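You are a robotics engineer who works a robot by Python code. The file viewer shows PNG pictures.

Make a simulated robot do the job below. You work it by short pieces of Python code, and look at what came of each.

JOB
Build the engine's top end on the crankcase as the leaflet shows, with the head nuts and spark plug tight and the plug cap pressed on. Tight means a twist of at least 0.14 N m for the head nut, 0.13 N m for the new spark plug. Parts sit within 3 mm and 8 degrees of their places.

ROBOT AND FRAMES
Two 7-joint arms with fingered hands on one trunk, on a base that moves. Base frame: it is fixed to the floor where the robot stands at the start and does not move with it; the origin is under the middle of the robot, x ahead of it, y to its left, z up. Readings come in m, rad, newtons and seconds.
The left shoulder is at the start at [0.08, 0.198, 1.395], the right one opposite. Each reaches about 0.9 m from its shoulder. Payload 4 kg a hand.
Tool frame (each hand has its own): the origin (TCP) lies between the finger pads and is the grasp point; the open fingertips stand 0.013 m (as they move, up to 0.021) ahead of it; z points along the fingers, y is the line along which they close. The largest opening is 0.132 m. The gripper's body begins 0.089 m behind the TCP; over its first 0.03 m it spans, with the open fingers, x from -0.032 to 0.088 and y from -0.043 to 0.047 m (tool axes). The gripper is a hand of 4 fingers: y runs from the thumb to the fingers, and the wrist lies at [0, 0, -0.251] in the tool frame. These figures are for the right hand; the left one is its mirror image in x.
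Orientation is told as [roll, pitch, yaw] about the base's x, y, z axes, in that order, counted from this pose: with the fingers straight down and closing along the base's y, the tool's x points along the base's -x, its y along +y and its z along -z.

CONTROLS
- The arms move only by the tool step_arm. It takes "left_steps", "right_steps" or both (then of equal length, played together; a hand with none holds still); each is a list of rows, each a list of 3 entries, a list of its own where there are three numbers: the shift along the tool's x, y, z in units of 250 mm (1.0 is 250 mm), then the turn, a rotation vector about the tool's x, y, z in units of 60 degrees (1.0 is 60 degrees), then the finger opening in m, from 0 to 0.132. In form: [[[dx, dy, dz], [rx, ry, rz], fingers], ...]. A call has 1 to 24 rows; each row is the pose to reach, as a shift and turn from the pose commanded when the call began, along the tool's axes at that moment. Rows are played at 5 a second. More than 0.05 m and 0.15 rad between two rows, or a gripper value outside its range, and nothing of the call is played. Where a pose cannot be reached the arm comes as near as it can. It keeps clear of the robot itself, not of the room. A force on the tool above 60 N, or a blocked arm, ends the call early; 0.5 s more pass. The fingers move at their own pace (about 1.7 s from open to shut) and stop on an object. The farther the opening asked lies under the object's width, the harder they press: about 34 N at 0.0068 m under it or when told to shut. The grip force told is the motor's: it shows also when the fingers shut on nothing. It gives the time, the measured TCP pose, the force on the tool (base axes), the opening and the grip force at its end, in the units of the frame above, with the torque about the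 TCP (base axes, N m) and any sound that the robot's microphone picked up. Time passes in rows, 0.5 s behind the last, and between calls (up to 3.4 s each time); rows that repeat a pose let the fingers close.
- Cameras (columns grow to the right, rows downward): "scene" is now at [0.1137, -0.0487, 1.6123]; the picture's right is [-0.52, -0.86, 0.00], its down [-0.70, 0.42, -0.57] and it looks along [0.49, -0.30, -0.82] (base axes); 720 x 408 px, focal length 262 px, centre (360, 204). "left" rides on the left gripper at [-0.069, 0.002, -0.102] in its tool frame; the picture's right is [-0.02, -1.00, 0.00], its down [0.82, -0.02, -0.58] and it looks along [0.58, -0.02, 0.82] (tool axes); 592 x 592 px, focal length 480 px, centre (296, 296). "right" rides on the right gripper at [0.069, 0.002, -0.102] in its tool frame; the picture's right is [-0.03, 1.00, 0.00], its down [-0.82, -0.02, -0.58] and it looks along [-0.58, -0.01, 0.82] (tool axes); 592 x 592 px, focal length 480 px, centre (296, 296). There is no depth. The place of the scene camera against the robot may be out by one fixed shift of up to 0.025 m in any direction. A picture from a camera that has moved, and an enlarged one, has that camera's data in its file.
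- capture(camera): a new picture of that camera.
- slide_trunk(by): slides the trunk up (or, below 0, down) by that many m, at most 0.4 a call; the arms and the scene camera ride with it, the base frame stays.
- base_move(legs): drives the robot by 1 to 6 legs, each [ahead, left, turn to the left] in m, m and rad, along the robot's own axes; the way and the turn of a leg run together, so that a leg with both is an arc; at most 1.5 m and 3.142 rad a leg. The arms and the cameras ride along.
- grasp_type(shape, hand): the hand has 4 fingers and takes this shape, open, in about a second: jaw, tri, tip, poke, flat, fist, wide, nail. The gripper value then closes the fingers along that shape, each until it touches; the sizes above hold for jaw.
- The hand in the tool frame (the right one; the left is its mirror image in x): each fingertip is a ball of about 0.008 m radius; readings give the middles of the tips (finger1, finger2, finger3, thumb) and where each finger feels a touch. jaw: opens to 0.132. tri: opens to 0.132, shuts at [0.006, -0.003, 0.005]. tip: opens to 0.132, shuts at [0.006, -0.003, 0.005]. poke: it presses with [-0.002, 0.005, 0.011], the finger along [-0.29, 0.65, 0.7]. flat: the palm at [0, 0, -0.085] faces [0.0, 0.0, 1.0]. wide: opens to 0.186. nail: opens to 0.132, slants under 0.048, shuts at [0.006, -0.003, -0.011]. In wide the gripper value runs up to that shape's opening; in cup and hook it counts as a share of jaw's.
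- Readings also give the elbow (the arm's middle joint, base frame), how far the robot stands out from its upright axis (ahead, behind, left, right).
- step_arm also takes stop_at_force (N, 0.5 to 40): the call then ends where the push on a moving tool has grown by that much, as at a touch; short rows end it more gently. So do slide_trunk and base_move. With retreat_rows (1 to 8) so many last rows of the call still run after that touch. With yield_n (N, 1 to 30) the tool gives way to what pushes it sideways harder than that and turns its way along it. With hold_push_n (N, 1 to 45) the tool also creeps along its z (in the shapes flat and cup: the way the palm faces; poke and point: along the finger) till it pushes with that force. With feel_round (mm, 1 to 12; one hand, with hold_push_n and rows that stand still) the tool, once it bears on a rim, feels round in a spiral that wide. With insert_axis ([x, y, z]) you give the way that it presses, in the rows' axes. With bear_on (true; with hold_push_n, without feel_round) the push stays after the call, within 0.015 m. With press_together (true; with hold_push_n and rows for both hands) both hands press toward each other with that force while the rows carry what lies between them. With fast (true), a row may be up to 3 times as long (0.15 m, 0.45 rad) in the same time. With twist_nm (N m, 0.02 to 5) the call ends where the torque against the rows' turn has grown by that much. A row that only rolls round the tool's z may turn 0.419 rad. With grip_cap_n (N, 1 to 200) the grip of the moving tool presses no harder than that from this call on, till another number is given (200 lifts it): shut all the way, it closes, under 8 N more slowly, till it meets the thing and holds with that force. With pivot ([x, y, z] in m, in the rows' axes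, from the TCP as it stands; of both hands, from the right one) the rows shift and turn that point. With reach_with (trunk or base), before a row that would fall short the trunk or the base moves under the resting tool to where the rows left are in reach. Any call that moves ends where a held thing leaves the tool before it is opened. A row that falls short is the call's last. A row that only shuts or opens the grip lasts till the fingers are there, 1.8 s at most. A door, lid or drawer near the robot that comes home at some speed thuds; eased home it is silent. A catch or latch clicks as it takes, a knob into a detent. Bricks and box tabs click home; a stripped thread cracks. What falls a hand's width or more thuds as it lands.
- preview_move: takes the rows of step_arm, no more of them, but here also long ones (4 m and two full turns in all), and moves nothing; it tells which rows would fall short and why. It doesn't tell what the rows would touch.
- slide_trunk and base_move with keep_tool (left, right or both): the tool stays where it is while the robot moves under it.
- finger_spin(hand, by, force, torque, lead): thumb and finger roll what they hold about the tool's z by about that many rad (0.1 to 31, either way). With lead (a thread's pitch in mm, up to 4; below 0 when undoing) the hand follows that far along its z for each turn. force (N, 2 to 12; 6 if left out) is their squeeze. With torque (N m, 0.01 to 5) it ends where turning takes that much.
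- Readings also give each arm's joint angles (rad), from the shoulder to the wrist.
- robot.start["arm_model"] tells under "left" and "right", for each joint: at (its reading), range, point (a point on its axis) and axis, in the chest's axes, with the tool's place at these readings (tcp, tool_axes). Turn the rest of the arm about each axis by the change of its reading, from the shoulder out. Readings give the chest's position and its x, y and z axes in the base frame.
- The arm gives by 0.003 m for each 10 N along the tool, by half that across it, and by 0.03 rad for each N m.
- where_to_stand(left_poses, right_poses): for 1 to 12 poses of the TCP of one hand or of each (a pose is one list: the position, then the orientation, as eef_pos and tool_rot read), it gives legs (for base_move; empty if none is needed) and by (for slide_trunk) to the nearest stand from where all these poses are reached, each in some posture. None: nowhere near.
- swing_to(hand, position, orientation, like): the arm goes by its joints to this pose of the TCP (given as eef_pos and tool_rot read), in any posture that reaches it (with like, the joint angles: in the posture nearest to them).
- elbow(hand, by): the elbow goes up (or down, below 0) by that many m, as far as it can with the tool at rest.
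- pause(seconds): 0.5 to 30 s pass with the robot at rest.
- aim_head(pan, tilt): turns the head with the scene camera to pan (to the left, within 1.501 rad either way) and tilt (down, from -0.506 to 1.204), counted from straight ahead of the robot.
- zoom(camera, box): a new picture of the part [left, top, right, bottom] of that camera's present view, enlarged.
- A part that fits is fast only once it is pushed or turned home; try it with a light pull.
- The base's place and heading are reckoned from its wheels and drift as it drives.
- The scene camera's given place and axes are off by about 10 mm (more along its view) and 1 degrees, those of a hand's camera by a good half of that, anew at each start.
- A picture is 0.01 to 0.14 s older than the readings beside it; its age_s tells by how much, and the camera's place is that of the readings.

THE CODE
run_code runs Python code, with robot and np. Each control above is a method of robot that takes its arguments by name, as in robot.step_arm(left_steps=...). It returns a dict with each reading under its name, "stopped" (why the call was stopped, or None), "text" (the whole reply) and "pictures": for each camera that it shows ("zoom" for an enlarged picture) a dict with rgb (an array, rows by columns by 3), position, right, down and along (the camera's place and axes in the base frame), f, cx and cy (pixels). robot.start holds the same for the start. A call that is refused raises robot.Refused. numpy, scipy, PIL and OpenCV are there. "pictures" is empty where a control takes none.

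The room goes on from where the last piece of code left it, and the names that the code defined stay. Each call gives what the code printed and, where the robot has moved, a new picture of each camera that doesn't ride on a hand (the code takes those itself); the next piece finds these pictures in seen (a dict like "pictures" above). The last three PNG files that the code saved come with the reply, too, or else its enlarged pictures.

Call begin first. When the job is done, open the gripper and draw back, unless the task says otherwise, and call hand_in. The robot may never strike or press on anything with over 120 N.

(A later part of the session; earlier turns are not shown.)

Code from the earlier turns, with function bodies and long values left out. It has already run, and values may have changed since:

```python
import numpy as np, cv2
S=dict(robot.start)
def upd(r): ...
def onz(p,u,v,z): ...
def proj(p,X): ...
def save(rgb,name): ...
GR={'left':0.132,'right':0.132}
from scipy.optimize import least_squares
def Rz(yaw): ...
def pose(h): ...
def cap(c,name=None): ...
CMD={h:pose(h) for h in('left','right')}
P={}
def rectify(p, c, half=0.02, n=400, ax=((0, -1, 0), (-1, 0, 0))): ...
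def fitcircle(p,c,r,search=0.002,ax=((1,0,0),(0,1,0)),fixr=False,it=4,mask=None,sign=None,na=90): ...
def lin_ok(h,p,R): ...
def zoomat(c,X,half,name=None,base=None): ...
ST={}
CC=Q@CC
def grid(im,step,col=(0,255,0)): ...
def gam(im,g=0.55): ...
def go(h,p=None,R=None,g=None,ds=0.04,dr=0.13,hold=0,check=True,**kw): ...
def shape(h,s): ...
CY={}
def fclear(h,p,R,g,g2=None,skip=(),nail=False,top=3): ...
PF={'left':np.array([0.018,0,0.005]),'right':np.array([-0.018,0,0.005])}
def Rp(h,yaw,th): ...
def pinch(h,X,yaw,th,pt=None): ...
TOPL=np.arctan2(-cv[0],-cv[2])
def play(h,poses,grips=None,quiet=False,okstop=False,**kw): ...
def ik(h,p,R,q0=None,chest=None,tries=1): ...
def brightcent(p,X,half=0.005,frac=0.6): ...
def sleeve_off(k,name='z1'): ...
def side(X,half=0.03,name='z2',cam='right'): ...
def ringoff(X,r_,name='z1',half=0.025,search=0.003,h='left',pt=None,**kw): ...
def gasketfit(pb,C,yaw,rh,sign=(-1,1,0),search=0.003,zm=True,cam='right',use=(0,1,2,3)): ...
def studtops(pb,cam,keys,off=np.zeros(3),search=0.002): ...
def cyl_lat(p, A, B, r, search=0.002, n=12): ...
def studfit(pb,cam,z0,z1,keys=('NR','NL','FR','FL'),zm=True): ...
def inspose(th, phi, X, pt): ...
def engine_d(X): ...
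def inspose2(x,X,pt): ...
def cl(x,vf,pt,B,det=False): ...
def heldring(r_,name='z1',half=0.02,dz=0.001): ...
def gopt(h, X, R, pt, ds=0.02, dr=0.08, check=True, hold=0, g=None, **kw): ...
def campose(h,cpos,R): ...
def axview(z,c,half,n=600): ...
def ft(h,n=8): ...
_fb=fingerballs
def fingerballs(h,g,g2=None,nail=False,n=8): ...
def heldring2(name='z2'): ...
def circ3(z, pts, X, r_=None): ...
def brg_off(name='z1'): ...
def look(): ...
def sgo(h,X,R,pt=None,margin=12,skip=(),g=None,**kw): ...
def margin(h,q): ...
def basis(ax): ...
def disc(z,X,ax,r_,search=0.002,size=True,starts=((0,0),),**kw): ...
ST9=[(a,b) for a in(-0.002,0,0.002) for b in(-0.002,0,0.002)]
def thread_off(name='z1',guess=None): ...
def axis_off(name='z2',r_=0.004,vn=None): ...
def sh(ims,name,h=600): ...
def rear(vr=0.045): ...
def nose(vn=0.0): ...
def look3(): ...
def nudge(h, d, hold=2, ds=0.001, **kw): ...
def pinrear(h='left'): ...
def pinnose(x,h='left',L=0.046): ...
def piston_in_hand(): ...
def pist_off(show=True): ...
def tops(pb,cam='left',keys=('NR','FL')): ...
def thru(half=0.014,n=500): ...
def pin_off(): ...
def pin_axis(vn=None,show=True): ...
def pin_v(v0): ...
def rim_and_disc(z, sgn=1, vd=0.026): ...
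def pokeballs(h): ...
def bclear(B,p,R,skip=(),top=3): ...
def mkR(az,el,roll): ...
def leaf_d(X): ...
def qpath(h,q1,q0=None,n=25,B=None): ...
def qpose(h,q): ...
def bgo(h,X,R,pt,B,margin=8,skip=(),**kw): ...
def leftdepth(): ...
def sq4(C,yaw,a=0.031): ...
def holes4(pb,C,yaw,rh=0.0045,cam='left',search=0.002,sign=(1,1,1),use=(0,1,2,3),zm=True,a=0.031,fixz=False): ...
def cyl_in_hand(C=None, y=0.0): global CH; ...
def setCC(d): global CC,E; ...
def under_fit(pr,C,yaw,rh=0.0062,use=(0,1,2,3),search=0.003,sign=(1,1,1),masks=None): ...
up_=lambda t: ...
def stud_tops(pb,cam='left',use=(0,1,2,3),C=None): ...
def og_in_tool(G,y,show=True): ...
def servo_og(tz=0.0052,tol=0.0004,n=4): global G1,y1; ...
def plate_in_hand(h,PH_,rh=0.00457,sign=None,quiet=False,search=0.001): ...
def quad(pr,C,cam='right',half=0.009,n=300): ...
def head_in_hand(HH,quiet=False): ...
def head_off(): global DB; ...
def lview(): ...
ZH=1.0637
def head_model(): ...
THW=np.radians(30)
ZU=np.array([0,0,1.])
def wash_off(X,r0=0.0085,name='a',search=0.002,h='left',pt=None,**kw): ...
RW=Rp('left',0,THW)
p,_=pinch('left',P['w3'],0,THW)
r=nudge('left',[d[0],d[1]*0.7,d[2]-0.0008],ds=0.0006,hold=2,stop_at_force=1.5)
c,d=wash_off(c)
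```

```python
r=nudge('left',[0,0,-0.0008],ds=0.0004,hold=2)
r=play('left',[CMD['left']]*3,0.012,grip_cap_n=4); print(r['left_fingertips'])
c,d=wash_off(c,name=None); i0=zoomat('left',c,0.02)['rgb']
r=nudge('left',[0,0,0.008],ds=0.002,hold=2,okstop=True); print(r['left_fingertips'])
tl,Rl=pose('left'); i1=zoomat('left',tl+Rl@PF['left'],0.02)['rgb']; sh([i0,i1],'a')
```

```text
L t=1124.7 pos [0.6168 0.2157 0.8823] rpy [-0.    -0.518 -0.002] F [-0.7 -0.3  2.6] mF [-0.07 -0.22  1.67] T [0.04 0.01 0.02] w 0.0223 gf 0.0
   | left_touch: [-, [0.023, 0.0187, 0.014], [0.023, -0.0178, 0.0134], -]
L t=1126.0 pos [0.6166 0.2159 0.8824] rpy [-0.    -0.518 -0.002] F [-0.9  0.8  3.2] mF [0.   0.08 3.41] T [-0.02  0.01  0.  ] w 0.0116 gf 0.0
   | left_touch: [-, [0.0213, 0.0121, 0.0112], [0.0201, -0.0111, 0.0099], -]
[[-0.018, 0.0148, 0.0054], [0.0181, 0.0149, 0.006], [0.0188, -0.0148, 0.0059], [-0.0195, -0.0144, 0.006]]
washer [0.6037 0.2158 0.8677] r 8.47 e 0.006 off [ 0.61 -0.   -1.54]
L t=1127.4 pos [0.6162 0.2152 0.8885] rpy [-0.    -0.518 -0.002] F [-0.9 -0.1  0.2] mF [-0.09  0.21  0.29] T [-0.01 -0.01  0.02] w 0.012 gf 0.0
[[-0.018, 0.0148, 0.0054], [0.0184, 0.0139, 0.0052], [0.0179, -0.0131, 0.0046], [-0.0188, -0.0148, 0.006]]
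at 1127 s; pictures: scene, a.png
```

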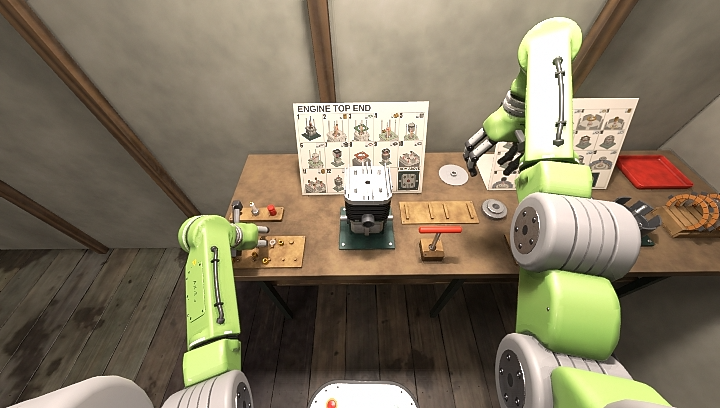

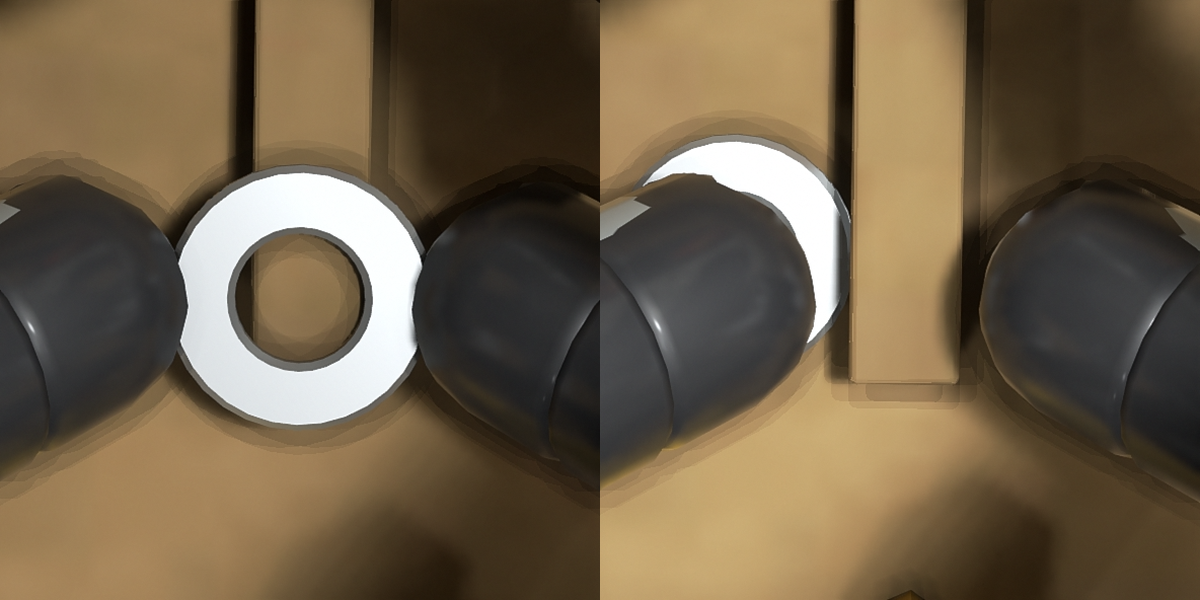

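```python
r=nudge('left',[0,0,0.06],ds=0.01,hold=0,quiet=True)
tl,Rl=pose('left'); go('left',np.array([0.62,0.215,0.97]),Rz(0.0))
r=shape('left','nail'); CMD['left']=pose('left'); print(r['left_fingertips'])
ims=[]
for g in (0.048,0.028,0.014):
    r=play('left',[CMD['left']]*2,g,quiet=True); print(g,r['left_gripper_width'],r['left_fingertips'])
    if g==0.028: pl=cap('left','a')
print(S['left_joint angles'],S['right_joint angles'])
pr=cap('right','b')
```

```text
L t=1130.5 pos [0.6201 0.2163 0.9715] rpy [ 0.002 -0.001  0.007] F [-0.7  0.3  0.3]  T [-0.    0.01 -0.02] w 0.0121 gf 0.0
[[-0.0181, 0.0687, 0.0069], [0.0182, 0.0697, 0.0068], [0.0185, -0.0689, 0.0074], [-0.0182, -0.0719, 0.0055]]
0.048 0.0481 [[-0.0182, 0.0313, -0.0111], [0.018, 0.0315, -0.0118], [0.0187, -0.0307, -0.0104], [-0.0187, -0.0319, -0.0091]]
0.028 0.0268 [[-0.0175, 0.0216, -0.0111], [0.0178, 0.0218, -0.0118], [0.0177, -0.0218, -0.0112], [-0.0179, -0.0217, -0.0106]]
0.014 0.0134 [[-0.0177, 0.0131, -0.0122], [0.0183, 0.0131, -0.0114], [0.0174, -0.013, -0.0118], [-0.0183, -0.0152, -0.011]]
[0.281, -0.035, 1.433, 0.389, 0.796, -2.234, 2.124] [0.169, 0.469, 1.395, 0.127, 1.079, -2.621, -0.693]
at 1137 s; pictures: scene, a.png, b.png
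```

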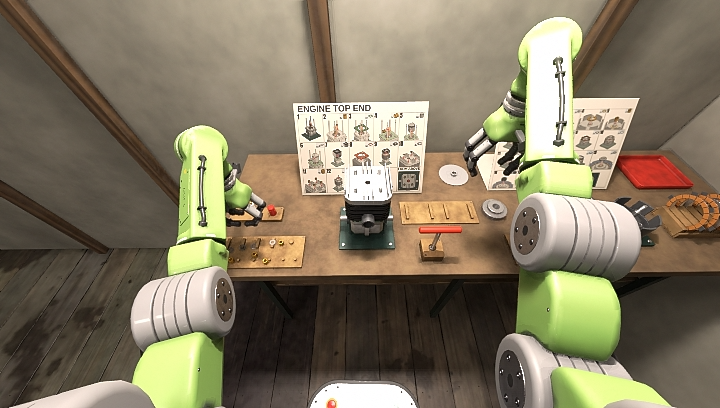

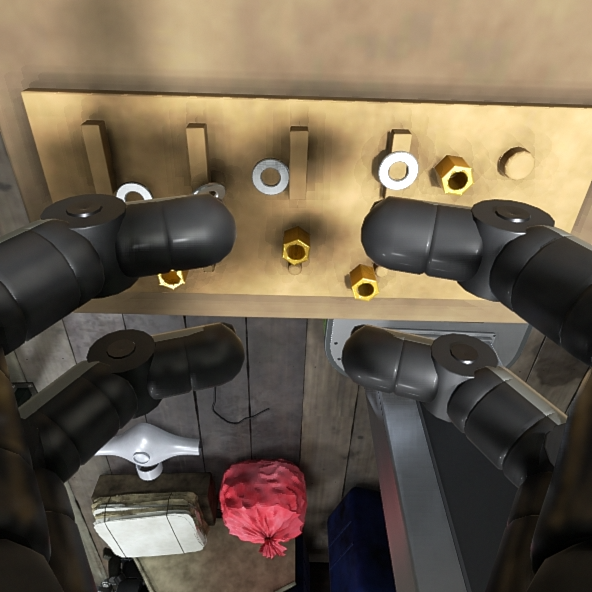

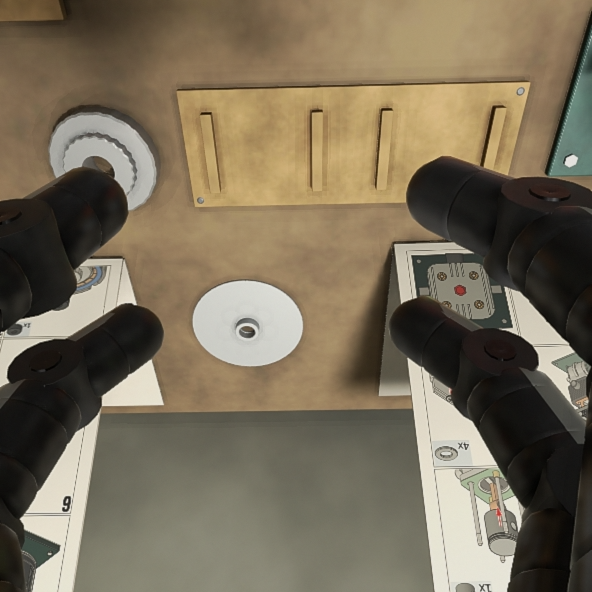

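```python
r=upd(robot.slide_trunk(by=0.05))
for h in('left','right'): CMD[h]=pose(h)
sgo('left',np.array([0.66,0.10,1.12]),Rz(-0.8),margin=20)
sgo('left',np.array([0.68,-0.06,1.135]),Rz(-np.pi/2),margin=20,g=0.028,hold=1)
R=mkR(80,30,180); p,_=campose('right',[0.665,-0.34,1.115],R); print(p,ik('right',p,R),lin_ok('right',p,R))
sgo('right',p,R,margin=20,g=0.12,hold=2)
tl,Rl=pose('left'); pr=cap('right'); z=zoomat('right',tl,0.06,None,pr)
X=tl+Rl@[-0.018,0,0]; im=rectify(z,X+[0,0,0.015],0.06,1200,((1,0,0),(0,0,-1))); save(grid(gam(im),50)[200:850],'a.png'); print(tl,z['position'])
```

```text
L t=1139.9 pos [0.6586 0.0992 1.119 ] rpy [ 0.002  0.001 -0.807] F [ 0.4  1.1 -0.3]  T [ 0.03 -0.02  0.01] w 0.0138 gf 0.1
L t=1142.5 pos [ 0.68   -0.0603  1.1393] rpy [ 0.    -0.001 -1.568] F [-0.2  0.4  0.5]  T [-0.    0.01  0.01] w 0.0271 gf 0.0
[ 0.6904 -0.2328  1.1236] (np.float64(6.135387996707693e-05), array([ 0.2582,  0.289 ,  1.0063,  0.4857,  1.8598, -2.2183, -2.2287])) True
R t=1147.0 pos [ 0.6912 -0.2322  1.1235] rpy [ 0.001 -1.049  1.39 ] F [-0.4  0.6  0.6] mF [ 0.06  0.36 -0.08] T [-0.   -0.03 -0.03] w 0.1202 gf 0.0
[ 0.6803 -0.0604  1.1396] [ 0.665  -0.3394  1.1145]
at 1147 s; pictures: scene, a.png
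```

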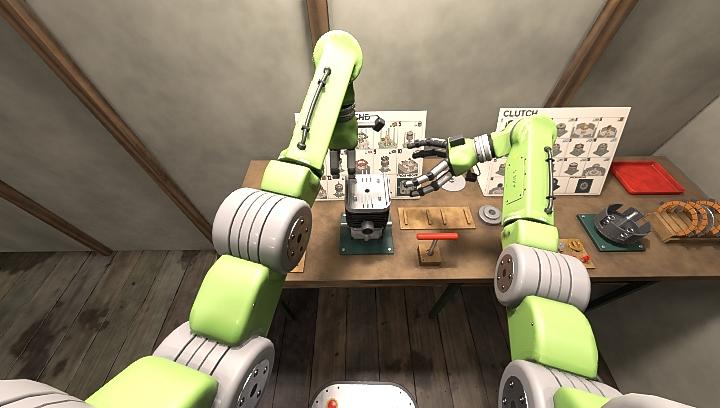

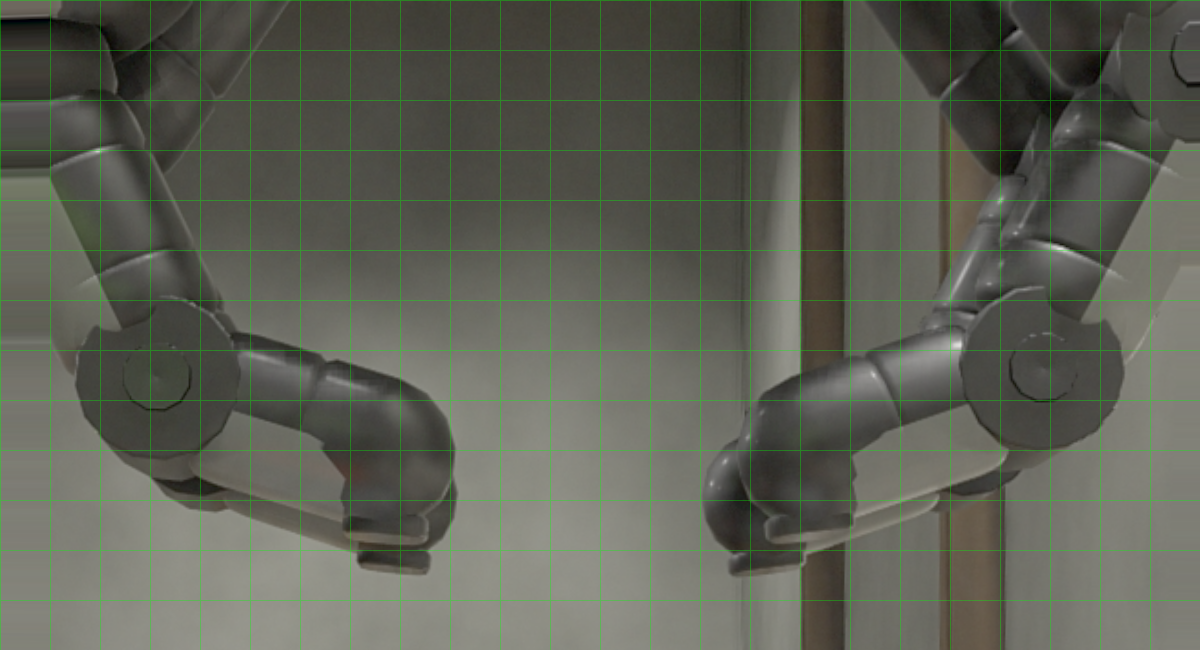

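```python
def nailballs(h,g,g2=None):
    B=_fb(h,g,g2,True,10); s=-1 if h=='left' else 1; ex=[]
    for x,gg in((-s*0.018,g),(s*0.018,g if g2 is None else g2)):
        for sy in(-1,1):
            for dx in(-0.0035,0.0035):
                for dy in(0.0035,0.007,0.0105): ex.append([x+dx,sy*(gg/2+dy),-0.0032,0.001])
    return np.vstack([B,ex])
NF=np.array([0.018,0,-0.0022]); NN=np.array([-0.018,0,-0.0022])   # points on the nails' underside, left hand
X=onz(pl,270,177,0.8598); z=zoomat('left',X,0.02,None,pl) if False else pl
c,rr,e=fitcircle(pl,X,0.0087,0.002,fixr=True); print(c); P['w3']=c; CY['w3']=(c[0],c[1],0.009,0.8,0.8602)
CY['w1']=(*CY['w1'][:4],0.8602)
ZB=0.8573
for k in('w1','w2','w3','w4'):
    out=[]
    zb=ZB if k!='w4' else 0.8642
    for nm,pt in(('far',NF),('near',NN)):
        for th in ((0,10) if nm=='far' else (0,-10)):
            for yaw in range(-270,20,10):
                R=Rp('left',np.radians(yaw),np.radians(th)); p=np.array([P[k][0],P[k][1],zb+0.0006*abs(th)/10])-R@pt
                c=min(bclear(nailballs('left',g,g2),p,R,skip=(k,'board'),top=1)[0] for g,g2 in((0.021,0.021),(0.012,0.012),(0.012,0.0) if nm=='far' else (0.0,0.012)))
                out.append((c[0],c[1],nm,th,yaw))
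    out.sort(reverse=True); print(k,out[:6]); print('   flat:',[o for o in out if o[3]==0][:4])
```

```text
[0.6037 0.2269 0.8598]
w1 [(2.1, 'peg0', 'near', -10, -100), (0.6, 'peg0', 'near', 0, -100), (0.3, 'peg0', 'near', -10, -120), (0.1, 'peg0', 'near', -10, -110), (-0.3, 'bar0', 'near', 0, -90), (-0.3, 'bar0', 'far', 0, -270)]
   flat: [(0.6, 'peg0', 'near', 0, -100), (-0.3, 'bar0', 'near', 0, -90), (-0.3, 'bar0', 'far', 0, -270), (-0.4, 'peg0', 'near', 0, -110)]
w2 [(0.4, 'w3', 'near', -10, -140), (0.0, 'bar1', 'near', -10, -190), (0.0, 'bar1', 'far', 10, -10), (-0.1, 'bar1', 'near', -10, -180), (-0.1, 'bar1', 'far', 10, 0), (-0.6, 'w3', 'near', -10, -150)]
   flat: [(-2.1, 'bar1', 'near', 0, -170), (-2.1, 'bar1', 'near', 0, -190), (-2.1, 'bar1', 'far', 0, 10), (-2.1, 'bar1', 'far', 0, -10)]
w3 [(-0.5, 'bar2', 'far', 10, -100), (-0.7, 'n2', 'near', -10, -270), (-0.7, 'n2', 'far', 10, -90), (-2.2, 'bar2', 'far', 0, -100), (-3.1, 'n2', 'near', 0, -270), (-3.1, 'n2', 'far', 0, -90)]
   flat: [(-2.2, 'bar2', 'far', 0, -100), (-3.1, 'n2', 'near', 0, -270), (-3.1, 'n2', 'far', 0, -90), (-4.4, 'bar2', 'near', 0, -230)]
w4 [(1.6, 'bar3', 'far', 10, -150), (0.3, 'bar3', 'near', -10, -220), (0.3, 'bar3', 'far', 10, -40), (0.3, 'bar3', 'far', 10, -140), (0.2, 'bar3', 'near', 0, -140), (0.2, 'bar3', 'far', 0, -140)]
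   flat: [(0.2, 'bar3', 'near', 0, -140), (0.2, 'bar3', 'far', 0, -140), (0.1, 'n4', 'near', 0, -150), (0.1, 'n4', 'far', 0, -150)]
at 1147 s; pictures: none, as the robot has not moved
```

```python
def ngo(h,X,R,pt,margin=8,skip=(),g=None,**kw):
    B=nailballs(h,max(g if g is not None else GR[h],0.012)); kw.setdefault('ds',0.03); kw.setdefault('dr',0.11)
    return bgo(h,X,R,pt,B,margin=margin,skip=skip,g=g,**kw)
ROBS_R=(CMD['right'][0].copy(),CMD['right'][1].copy())
RN=Rz(-np.pi/2)
ngo('left',np.array([0.64,0.08,1.10]),RN,NN,margin=15,g=0.022)
ngo('left',P['w4']+[0,0,0.06],RN,NN,margin=15)
ngo('left',P['w4']+[0,0,0.018],RN,NN,margin=5,ds=0.01,hold=2)
print(S['left_joint angles'],S['trunk travel left (down, up)'],pose('right')[0])
pl=cap('left','b'); c,d=wash_off(P['w4'],pt=NN)
```

```text
L t=1148.8 pos [0.6409 0.0976 1.0966] rpy [-0.    -0.003 -1.568] F [-0.  -0.7  0.1]  T [-0.    0.02 -0.01] w 0.0214 gf 0.0
L t=1150.8 pos [0.6098 0.1898 0.9247] rpy [ 0.005  0.003 -1.574] F [ 0.3 -0.  -0.1]  T [ 0.02 -0.03  0.01] w 0.0216 gf 0.1
L t=1153.0 pos [0.6119 0.1842 0.8827] rpy [-0.001  0.004 -1.566] F [-0.3 -1.   0.3] mF [ 0.24 -0.19 -0.16] T [-0.03  0.05  0.01] w 0.0216 gf 0.1
[0.218, -0.042, 0.979, 0.73, 0.684, -2.047, 0.504] [-0.79, 0.05] [ 0.6892 -0.2311  1.1235]
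washer [0.6111 0.1693 0.8675] r 8.52 e 0.007 off [ -0.75   2.85 -17.19]
at 1153 s; pictures: scene, b.png, a.png
```

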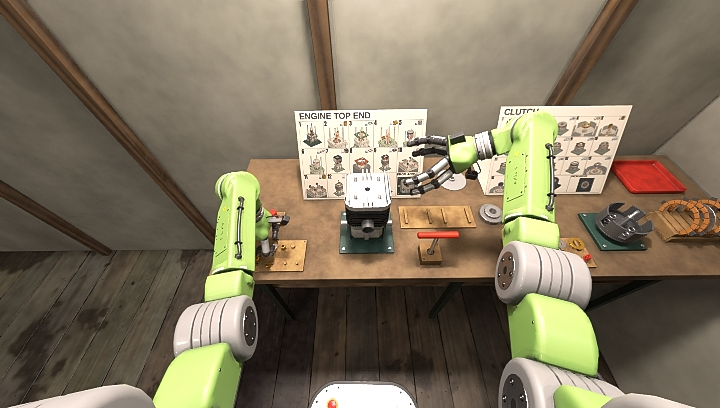

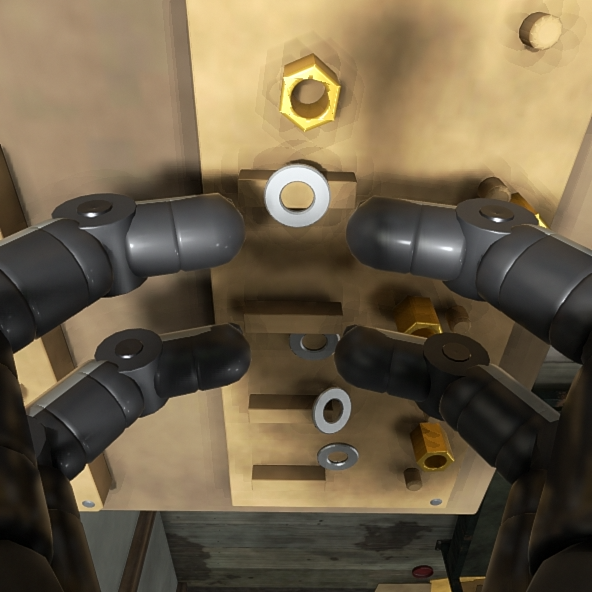

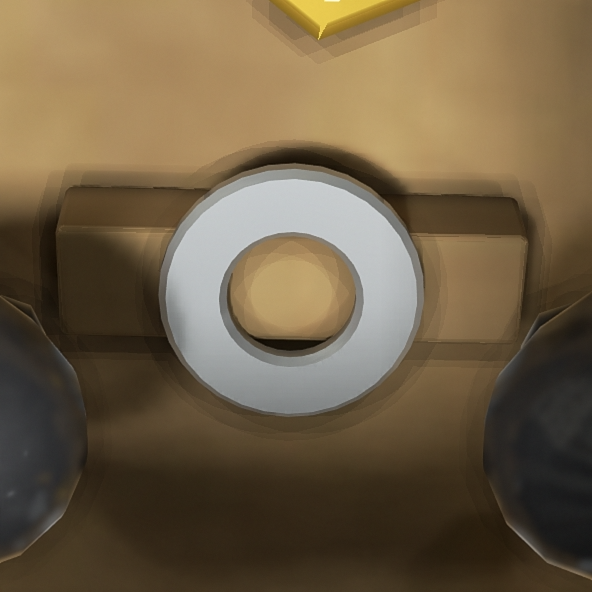

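```python
r=nudge('left',[d[0],d[1],d[2]+0.003],ds=0.003,hold=2,stop_at_force=2)
c,d=wash_off(c,pt=NN); print(r['left_fingertips'])
```

```text
L t=1154.6 pos [0.6101 0.1875 0.8687] rpy [-0.001  0.004 -1.566] F [-0.1  0.8  0.1] mF [-0.1  -0.11 -0.21] T [ 0.02 -0.03  0.01] w 0.0216 gf 0.0
washer [0.6101 0.1699 0.8677] r 8.52 e 0.007 off [-0.34  0.46 -2.83]
[[-0.0179, 0.0179, -0.0119], [0.018, 0.0185, -0.0115], [0.0182, -0.0188, -0.0105], [-0.0187, -0.0188, -0.0105]]
at 1155 s; pictures: scene, a.png
```

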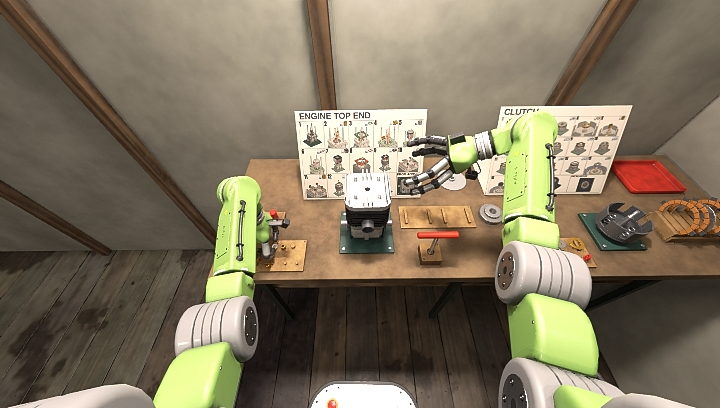

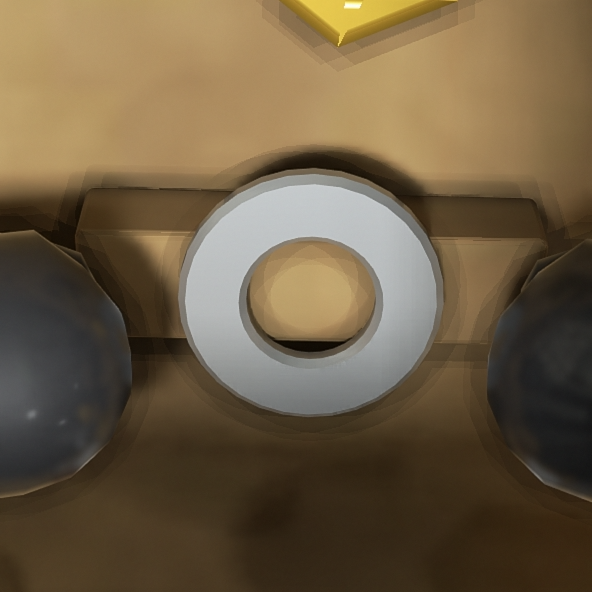

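```python
r=play('left',[(CMD['left'][0]+[d[0],d[1],0],CMD['left'][1])]*2,0.018,quiet=True)
r=play('left',[CMD['left']]*8,hold_push_n=3); print(r['left_fingertips'])
c,d=wash_off(c,pt=NN,name=None); i0=zoomat('left',c,0.02)['rgb']
r=play('left',[CMD['left']]*4,0.0,hold_push_n=3,grip_cap_n=5); print(r['left_fingertips'])
i1=zoomat('left',c,0.02)['rgb']; sh([i0,i1],'a')
```

```text
(cmd reset; err 0.0072 0.007)
L t=1157.3 pos [0.6101 0.1884 0.8619] rpy [-0.003  0.004 -1.566] F [-1.  -1.2  3.3] mF [-0.19  0.29  1.56] T [-0.03  0.12 -0.01] w 0.0178 gf 0.0
   | left_touch: [-, -, [0.0204, -0.0379, -0.0093], [-0.0199, -0.0127, -0.0029]]
[[-0.018, 0.0166, -0.0113], [0.0181, 0.0181, -0.0115], [0.0183, -0.0167, -0.0103], [-0.0178, -0.0163, -0.0117]]
washer [0.6105 0.1698 0.8668] r 8.43 e 0.006 off [ 0.38 -0.43  2.4 ]
   (cmd reset; err 0.0005 0.000)
L t=1158.6 pos [0.61   0.1882 0.8624] rpy [-0.003  0.004 -1.566] F [-0.1 -0.8  3. ] mF [-0.04 -0.49  3.39] T [-0.05  0.02  0.02] w 0.0053 gf 4.8
   | left_touch: [[-0.0183, 0.009, -0.0039], -, [0.0203, -0.0308, -0.0081], [-0.0177, -0.0095, -0.0046]]
[[-0.0181, 0.014, -0.0111], [0.0181, 0.006, -0.0106], [0.0182, -0.0079, -0.0111], [-0.0179, -0.0138, -0.011]]
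at 1159 s; pictures: scene, a.png
```

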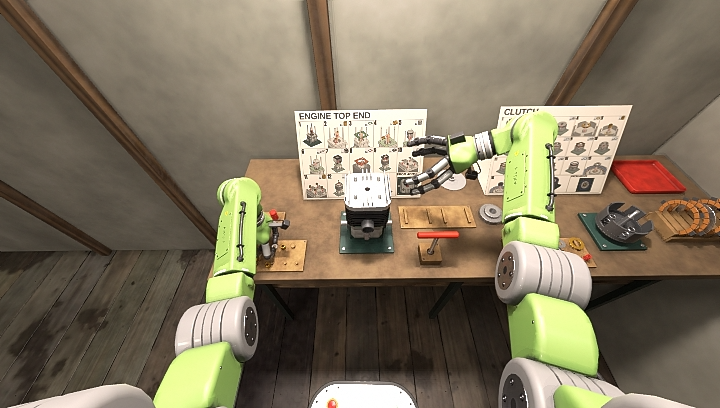

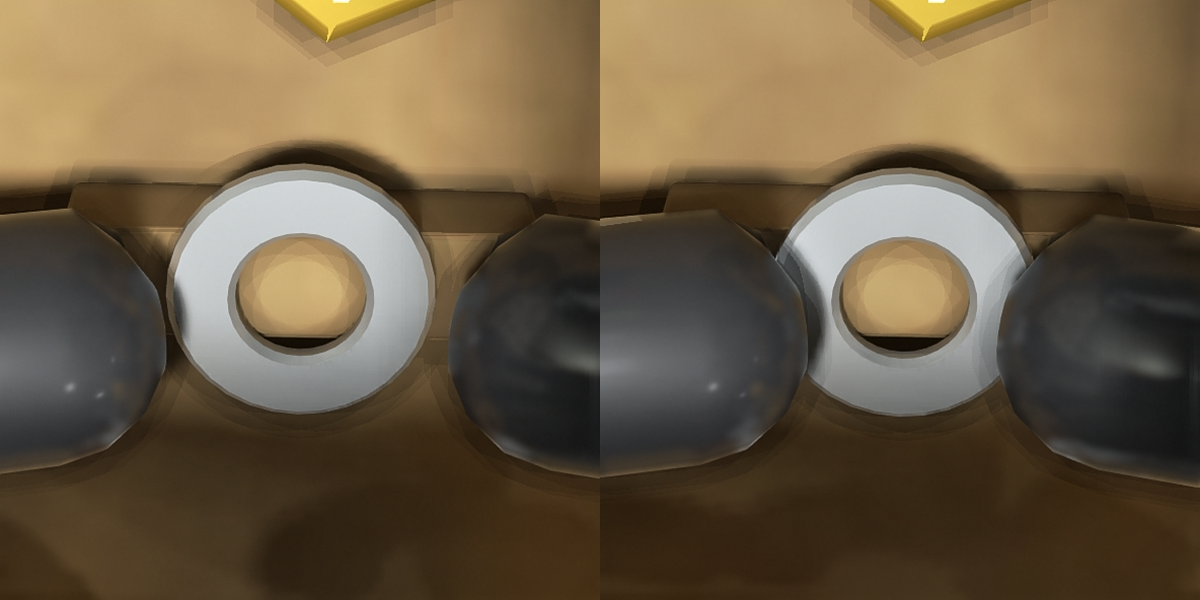

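```python
r=nudge('left',[0,0,0.024],ds=0.008,hold=2,okstop=True); print(r['left_fingertips'])
tl,Rl=pose('left'); pl=cap('left','b'); c,d=wash_off(tl+Rl@(NN+[0,0,-0.002]),pt=NN,mask=lambda t:np.abs(np.sin(t))>0.6)
```

```text
L t=1159.9 pos [0.6098 0.188  0.8861] rpy [-0.001  0.004 -1.566] F [-0.2 -0.1 -0.7] mF [-0.   -0.07  0.05] T [-0.01 -0.01  0.01] w 0.005 gf 3.0
   | left_touch: [[-0.018, 0.0088, -0.0027], -, -, [-0.0179, -0.0089, -0.0027]]
[[-0.0183, 0.0143, -0.0108], [0.0181, 0.006, -0.0106], [0.0182, -0.0079, -0.0111], [-0.0182, -0.0143, -0.0101]]
washer [0.6097 0.1695 0.8916] r 8.61 e 0.014 off [-0.23 -0.61  2.73]
at 1160 s; pictures: scene, b.png, a.png
```

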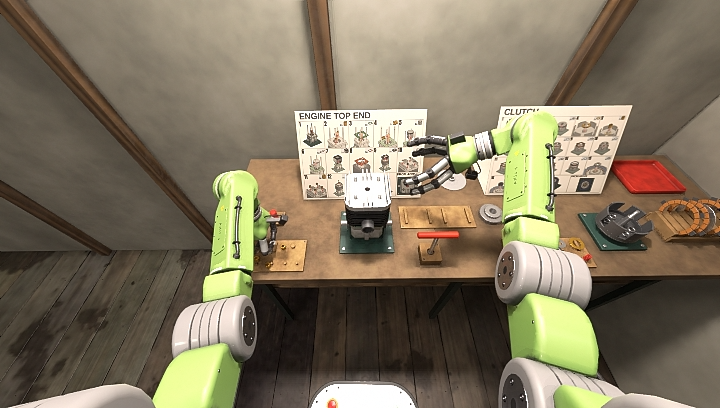

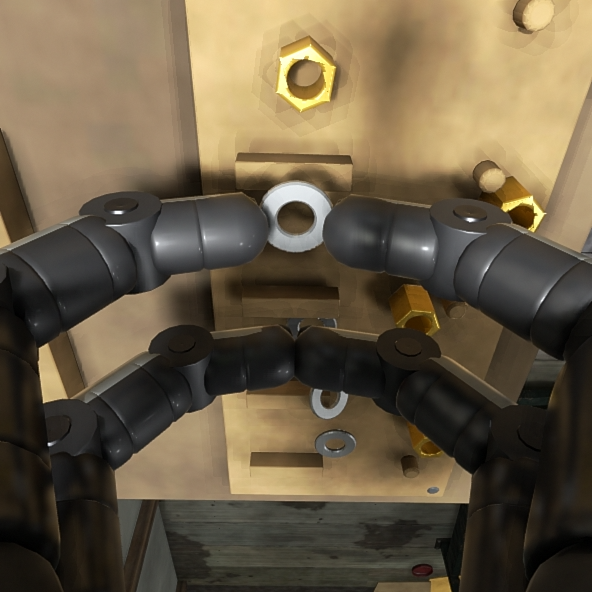

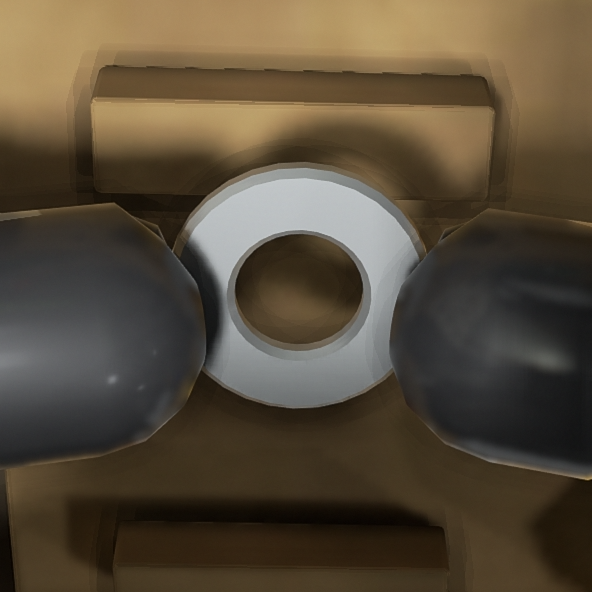

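```python
def washer_in_hand(WT,name=None):
    pb=cap('left'); tp,tR=pb['tool']; X=tp+tR@WT; z=zoomat('left',X,0.02,name,pb); ax=(tR[:,0],tR[:,1]); mk=lambda t:np.abs(np.cos(t))>0.6
    c,rr,e=fitcircle(z,X,0.0085,0.0008,ax=ax,fixr=True,mask=mk,sign=(-1,-1,-1))
    ci,ri,ei=fitcircle(z,c,0.00488,0.0005,ax=ax,sign=(1,1,1),mask=lambda t:np.cos(t)<0.3)
    x=tR.T@(c-tp); print('washer in tool',(x*1e3).round(2),'e %.3f'%(e*1e3),'inner',(tR.T@(ci-tp)*1e3).round(2),'%.2f'%(ri*1e3)); return x,pb,z
tl,Rl=pose('left'); WT=Rl.T@(c-tl); WT,pb,z=washer_in_hand(WT)
RPL=Rp('left',-np.pi/2,np.radians(-6))
for k in('FL','NL'):
    p=np.array([ST[k][0],ST[k][1],1.0775])-RPL@WT; print(k,[bclear(nailballs('left',g,g2),p,RPL,skip=('st'+k,)) for g,g2 in((0.0,0.0125),(0.018,0.018))])
ngo('left',np.array([0.64,0.10,1.0]),RPL,WT,margin=10)
ngo('left',np.array([0.67,0.05,1.105]),RPL,WT,margin=10)
ngo('left',ST['FL']+[0,0,0.014],RPL,WT,margin=5,ds=0.02,hold=2)
WT,pb,z=washer_in_hand(WT,'a'); save(pb['rgb'],'b.png')
```

```text
washer in tool [-18.88  -0.2   -5.55] e 0.040 inner [-19.02  -0.23  -5.55] 4.80
FL [[(1.9, 'finB1'), (6.9, 'finA1'), (10.2, 'cylinder')], [(1.9, 'finB1'), (6.9, 'finA1'), (10.2, 'cylinder')]]
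NL [[(2.1, 'finB1'), (6.6, 'finA1'), (10.2, 'cylinder')], [(2.1, 'finB1'), (6.6, 'finA1'), (10.2, 'cylinder')]]
L t=1161.5 pos [0.6409 0.1197 0.9973] rpy [-0.006  0.097 -1.572] F [ 0.7 -0.4 -0.1]  T [0.01 0.01 0.01] w 0.005 gf 3.0
   | left_touch: [[-0.0182, 0.009, -0.0031], -, -, [-0.0182, -0.009, -0.0028]]
L t=1162.9 pos [0.6689 0.069  1.1015] rpy [ 0.001  0.105 -1.573] F [ 0.5  0.6 -0.6]  T [-0.    0.01  0.01] w 0.005 gf 3.8
   | left_touch: [[-0.0178, 0.0088, -0.0025], -, -, [-0.0179, -0.0092, -0.0029]]
L t=1165.6 pos [ 0.7029 -0.0665  1.0872] rpy [ 0.001  0.105 -1.573] F [-0.3  0.4  0.5] mF [ 0.04 -0.02 -0.05] T [0.03 0.02 0.03] w 0.005 gf 2.8
   | left_touch: [[-0.0185, 0.0096, -0.0028], -, -, [-0.0174, -0.0093, -0.0031]]
washer in tool [-19.33   0.33  -5.55] e 0.035 inner [-19.14   0.22  -5.55] 4.62
at 1166 s; pictures: scene, a.png, b.png
```

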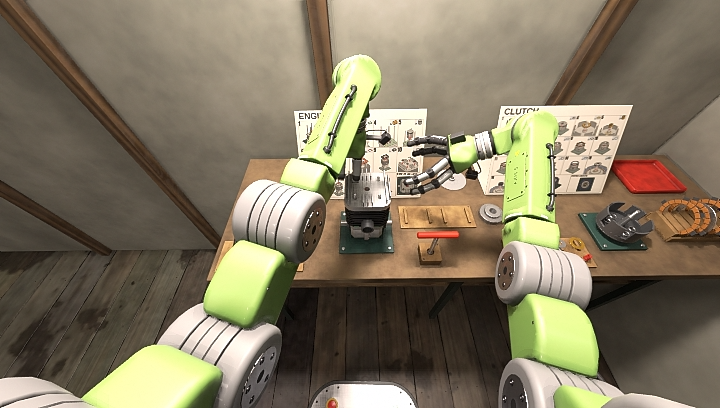

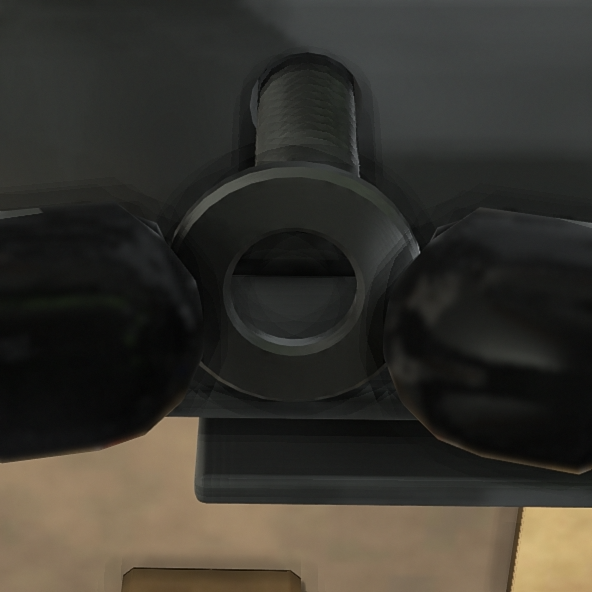

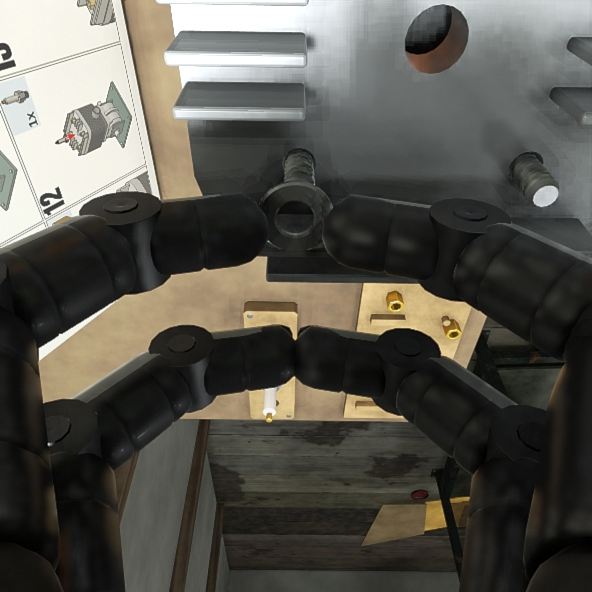

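```python
def engine_fit(pb,cam='left',keys=('NL',),hole=True,name=None):
    ob=[]; C0=np.array([CC[0],CC[1],0]); info=[]
    for k in keys:
        X=ST[k].copy(); zl=zoomat(cam,X,0.009,None,pb); c,rr,e=disc(zl,X,ZU,0.003,0.0015,size=False,starts=ST9); ob.append((X,proj(pb,c))); info.append((k,round(float(rr)*1e3,2),round(float(e)*1e3,3)))
    if hole:
        X=np.array([CC[0],CC[1],ZH]); zl=zoomat(cam,X,0.014,None,pb); c,rr,e=disc(zl,X,ZU,0.0072,0.002,size=False,starts=ST9); ob.append((X,proj(pb,c))); info.append(('hole',round(float(rr)*1e3,2),round(float(e)*1e3,3)))
    f=lambda x:np.concatenate([proj(pb,X+x)-uv for X,uv in ob]+[[x[2]*300]])
    so=least_squares(f,np.zeros(3),x_scale=1e-3); print('engine off',(so.x*1e3).round(2),'res %.2f'%np.abs(so.fun[:-1]).max(),info); return so.x
def rview(X,half=0.03,name=None,n=600):
    pr=cap('right'); z=zoomat('right',X,half*1.2,None,pr); im=gam(rectify(z,X,half,n,((1,0,0),(0,0,-1))),0.6)
    if name: save(im,name+'.png')
    return im
WT=np.array([-0.0189,0.0,-0.005])
o=engine_fit(pb); tp,tR=pb['tool']; d=ST['FL']+o-(tp+tR@WT); print(d*1e3)
r=nudge('left',[d[0],d[1],d[2]+0.0055],ds=0.002,hold=2,stop_at_force=2)
pb=cap('left'); o=engine_fit(pb); tp,tR=pb['tool']; d=ST['FL']+o-(tp+tR@WT); print(d*1e3)
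z=zoomat('left',tp+tR@WT,0.014,None,pb); sh([gam(z['rgb'],0.5),rview(ST['FL'])],'a')
```

```text
engine off [ 2.37 -0.61  1.57] res 0.45 [('NL', 2.97, 0.012), ('hole', 7.18, 0.013)]
[ -0.245   -0.6162 -11.6436]
L t=1167.0 pos [ 0.7001 -0.0658  1.082 ] rpy [ 0.001  0.104 -1.573] F [0.8 0.3 0. ] mF [ 0.22  0.17 -0.28] T [-0.08 -0.03  0.  ] w 0.005 gf 3.1
   | left_touch: [[-0.0189, 0.0091, -0.0027], -, -, [-0.0182, -0.0092, -0.0035]]
engine off [1.23 0.21 2.17] res 0.51 [('NL', 2.99, 0.013), ('hole', 7.22, 0.014)]
[ 0.9795  0.096  -5.6264]
at 1167 s; pictures: scene, a.png
```

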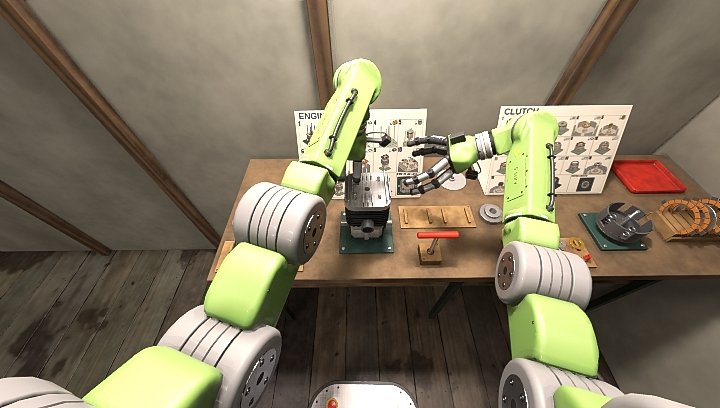

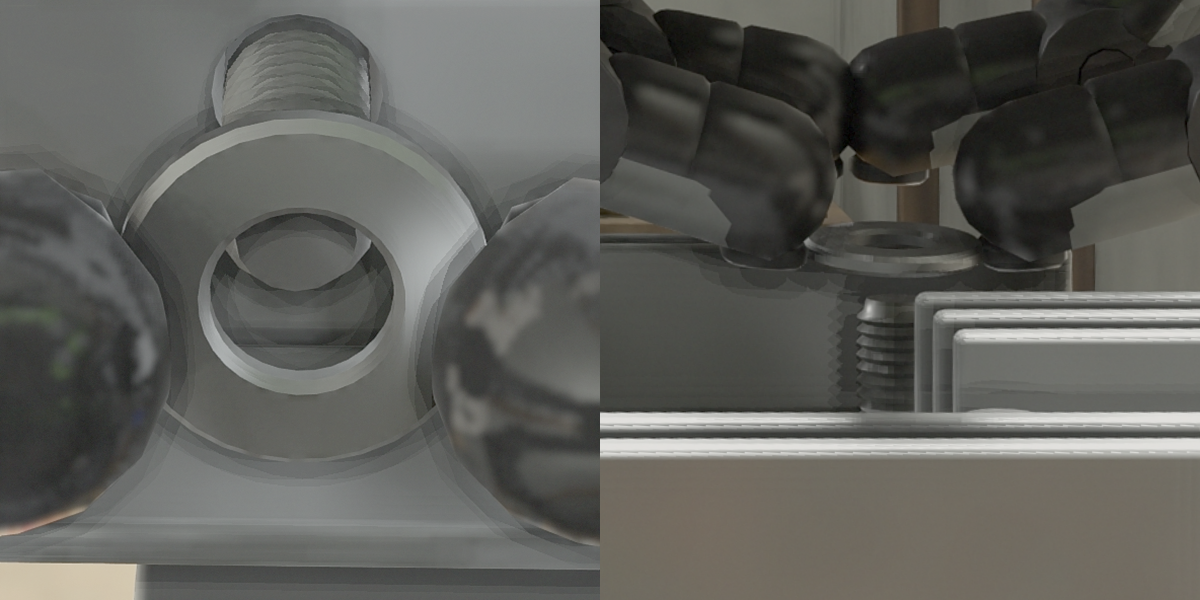

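```python
r=nudge('left',[0.0008,0.0001,0],hold=1,quiet=True)
r=nudge('left',[0,0,-0.0068],ds=0.0008,hold=2,stop_at_force=2)
pb=cap('left'); tp,tR=pb['tool']
z=zoomat('left',tp+tR@WT,0.014,None,pb); sh([gam(z['rgb'],0.5),rview(ST['FL'])],'a')
```

```text
L t=1170.2 pos [ 0.7012 -0.066   1.0753] rpy [ 0.001  0.104 -1.573] F [-0.5 -0.3  0. ] mF [-0.41 -0.09  0.19] T [-0.03 -0.02 -0.02] w 0.0051 gf 2.6
   | left_touch: [[-0.0187, 0.0089, -0.0029], -, -, [-0.0184, -0.009, -0.0025]]
at 1170 s; pictures: scene, a.png
```

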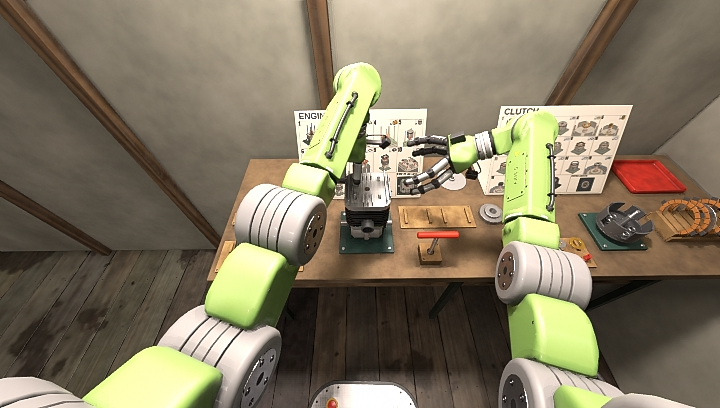

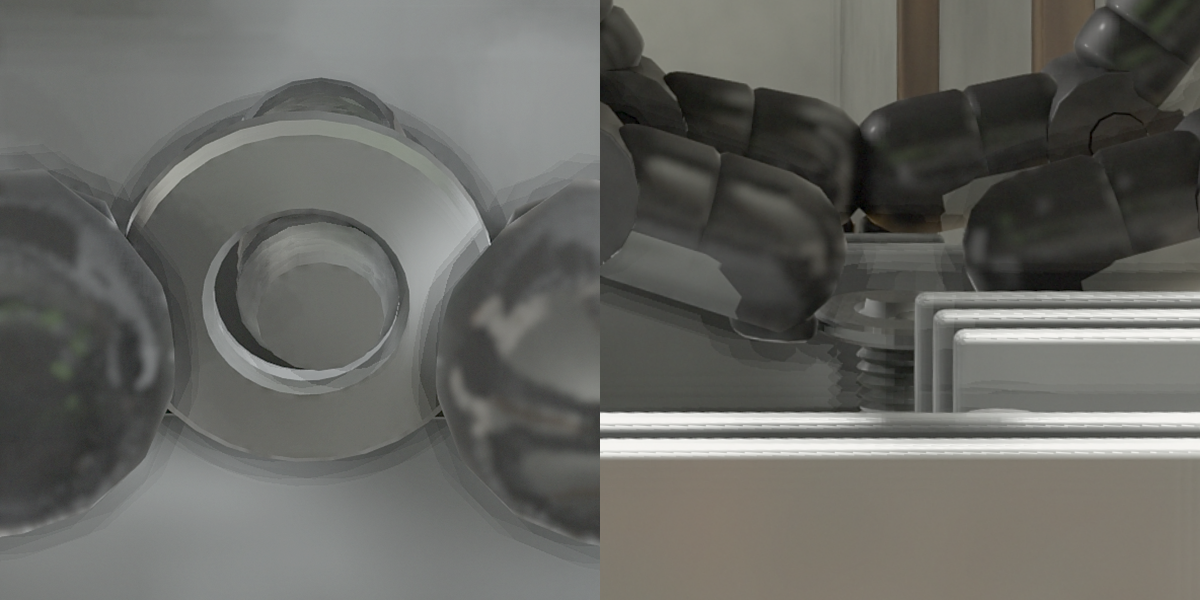

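```python
r=nudge('left',[-0.0005,0,-0.0005],hold=1,quiet=True,okstop=True)
r=play('left',[CMD['left']]*2,0.020)
r=nudge('left',[0,0,0.025],ds=0.005,hold=2,stop_at_force=3)
pb=cap('left','a'); z=zoomat('left',ST['FL']-[0,0,0.008],0.02,None,pb); save(gam(z['rgb'],0.6),'b.png')
```

```text
L t=1172.1 pos [ 0.7013 -0.0656  1.0737] rpy [ 0.001  0.105 -1.573] F [-0.6 -0.8 -0.3] mF [-0.16  0.08 -0.01] T [ 0.03 -0.01  0.01] w 0.02 gf 0.1
L t=1173.7 pos [ 0.7009 -0.0667  1.0984] rpy [ 0.001  0.104 -1.573] F [-0.5 -0.1  1.3] mF [-0.33  0.27  0.36] T [ 0.01 -0.02 -0.01] w 0.02 gf 0.0
at 1174 s; pictures: scene, a.png, b.png
```

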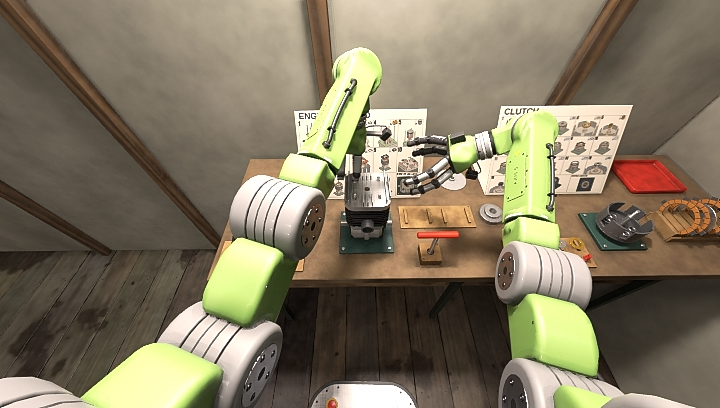

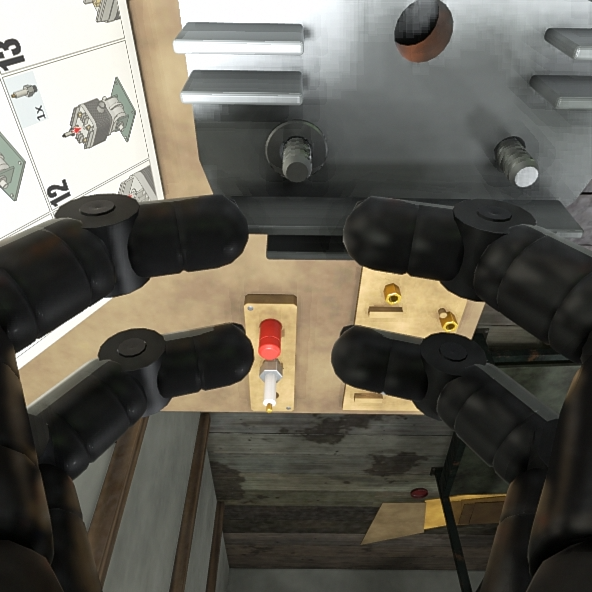

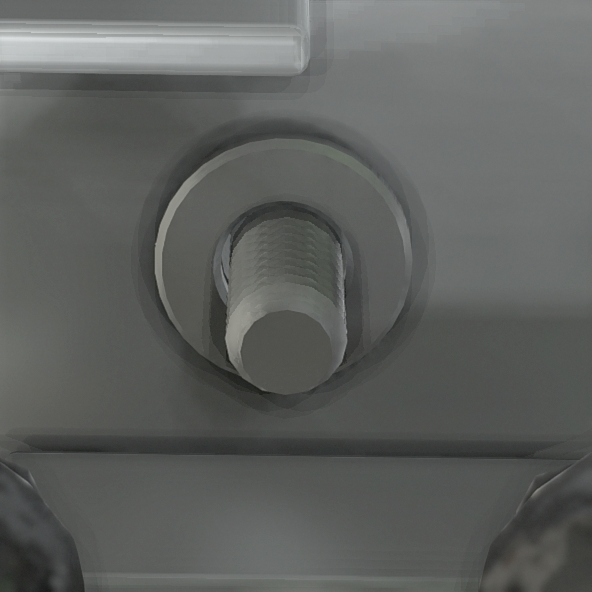

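```python
ngo('left',np.array([0.66,0.06,1.115]),RN,NN,margin=10)
ngo('left',np.array([0.60,0.20,1.0]),RN,NN,margin=10)
RT=Rp('left',-np.pi/2,TOPL)
ngo('left',np.array([0.585,0.235,0.96]),RT,PF['left'],margin=15,g=0.10,hold=2)
pl=cap('left'); save(grid(rectify(pl,[0.585,0.235,0.861],0.10,1200),60)[300:900],'a.png')
z=zoomat('left',P['w2'],0.03,'b',pl)
```

```text
L t=1176.1 pos [0.6585 0.0793 1.1144] rpy [ 0.001  0.007 -1.566] F [ 0.1  0.  -0.7]  T [-0.02  0.01  0.  ] w 0.02 gf 0.0
L t=1178.1 pos [0.6014 0.2162 0.9957] rpy [-0.001 -0.005 -1.574] F [-0.8  0.1  0.8]  T [-0.    0.01  0.02] w 0.02 gf 0.1
L t=1180.2 pos [0.5834 0.2255 0.9756] rpy [ 0.001 -0.665 -1.57 ] F [-0.2 -1.2 -0.3] mF [0.09 0.01 0.  ] T [0.01 0.02 0.  ] w 0.097 gf 0.1
at 1180 s; pictures: scene, a.png, b.png
```

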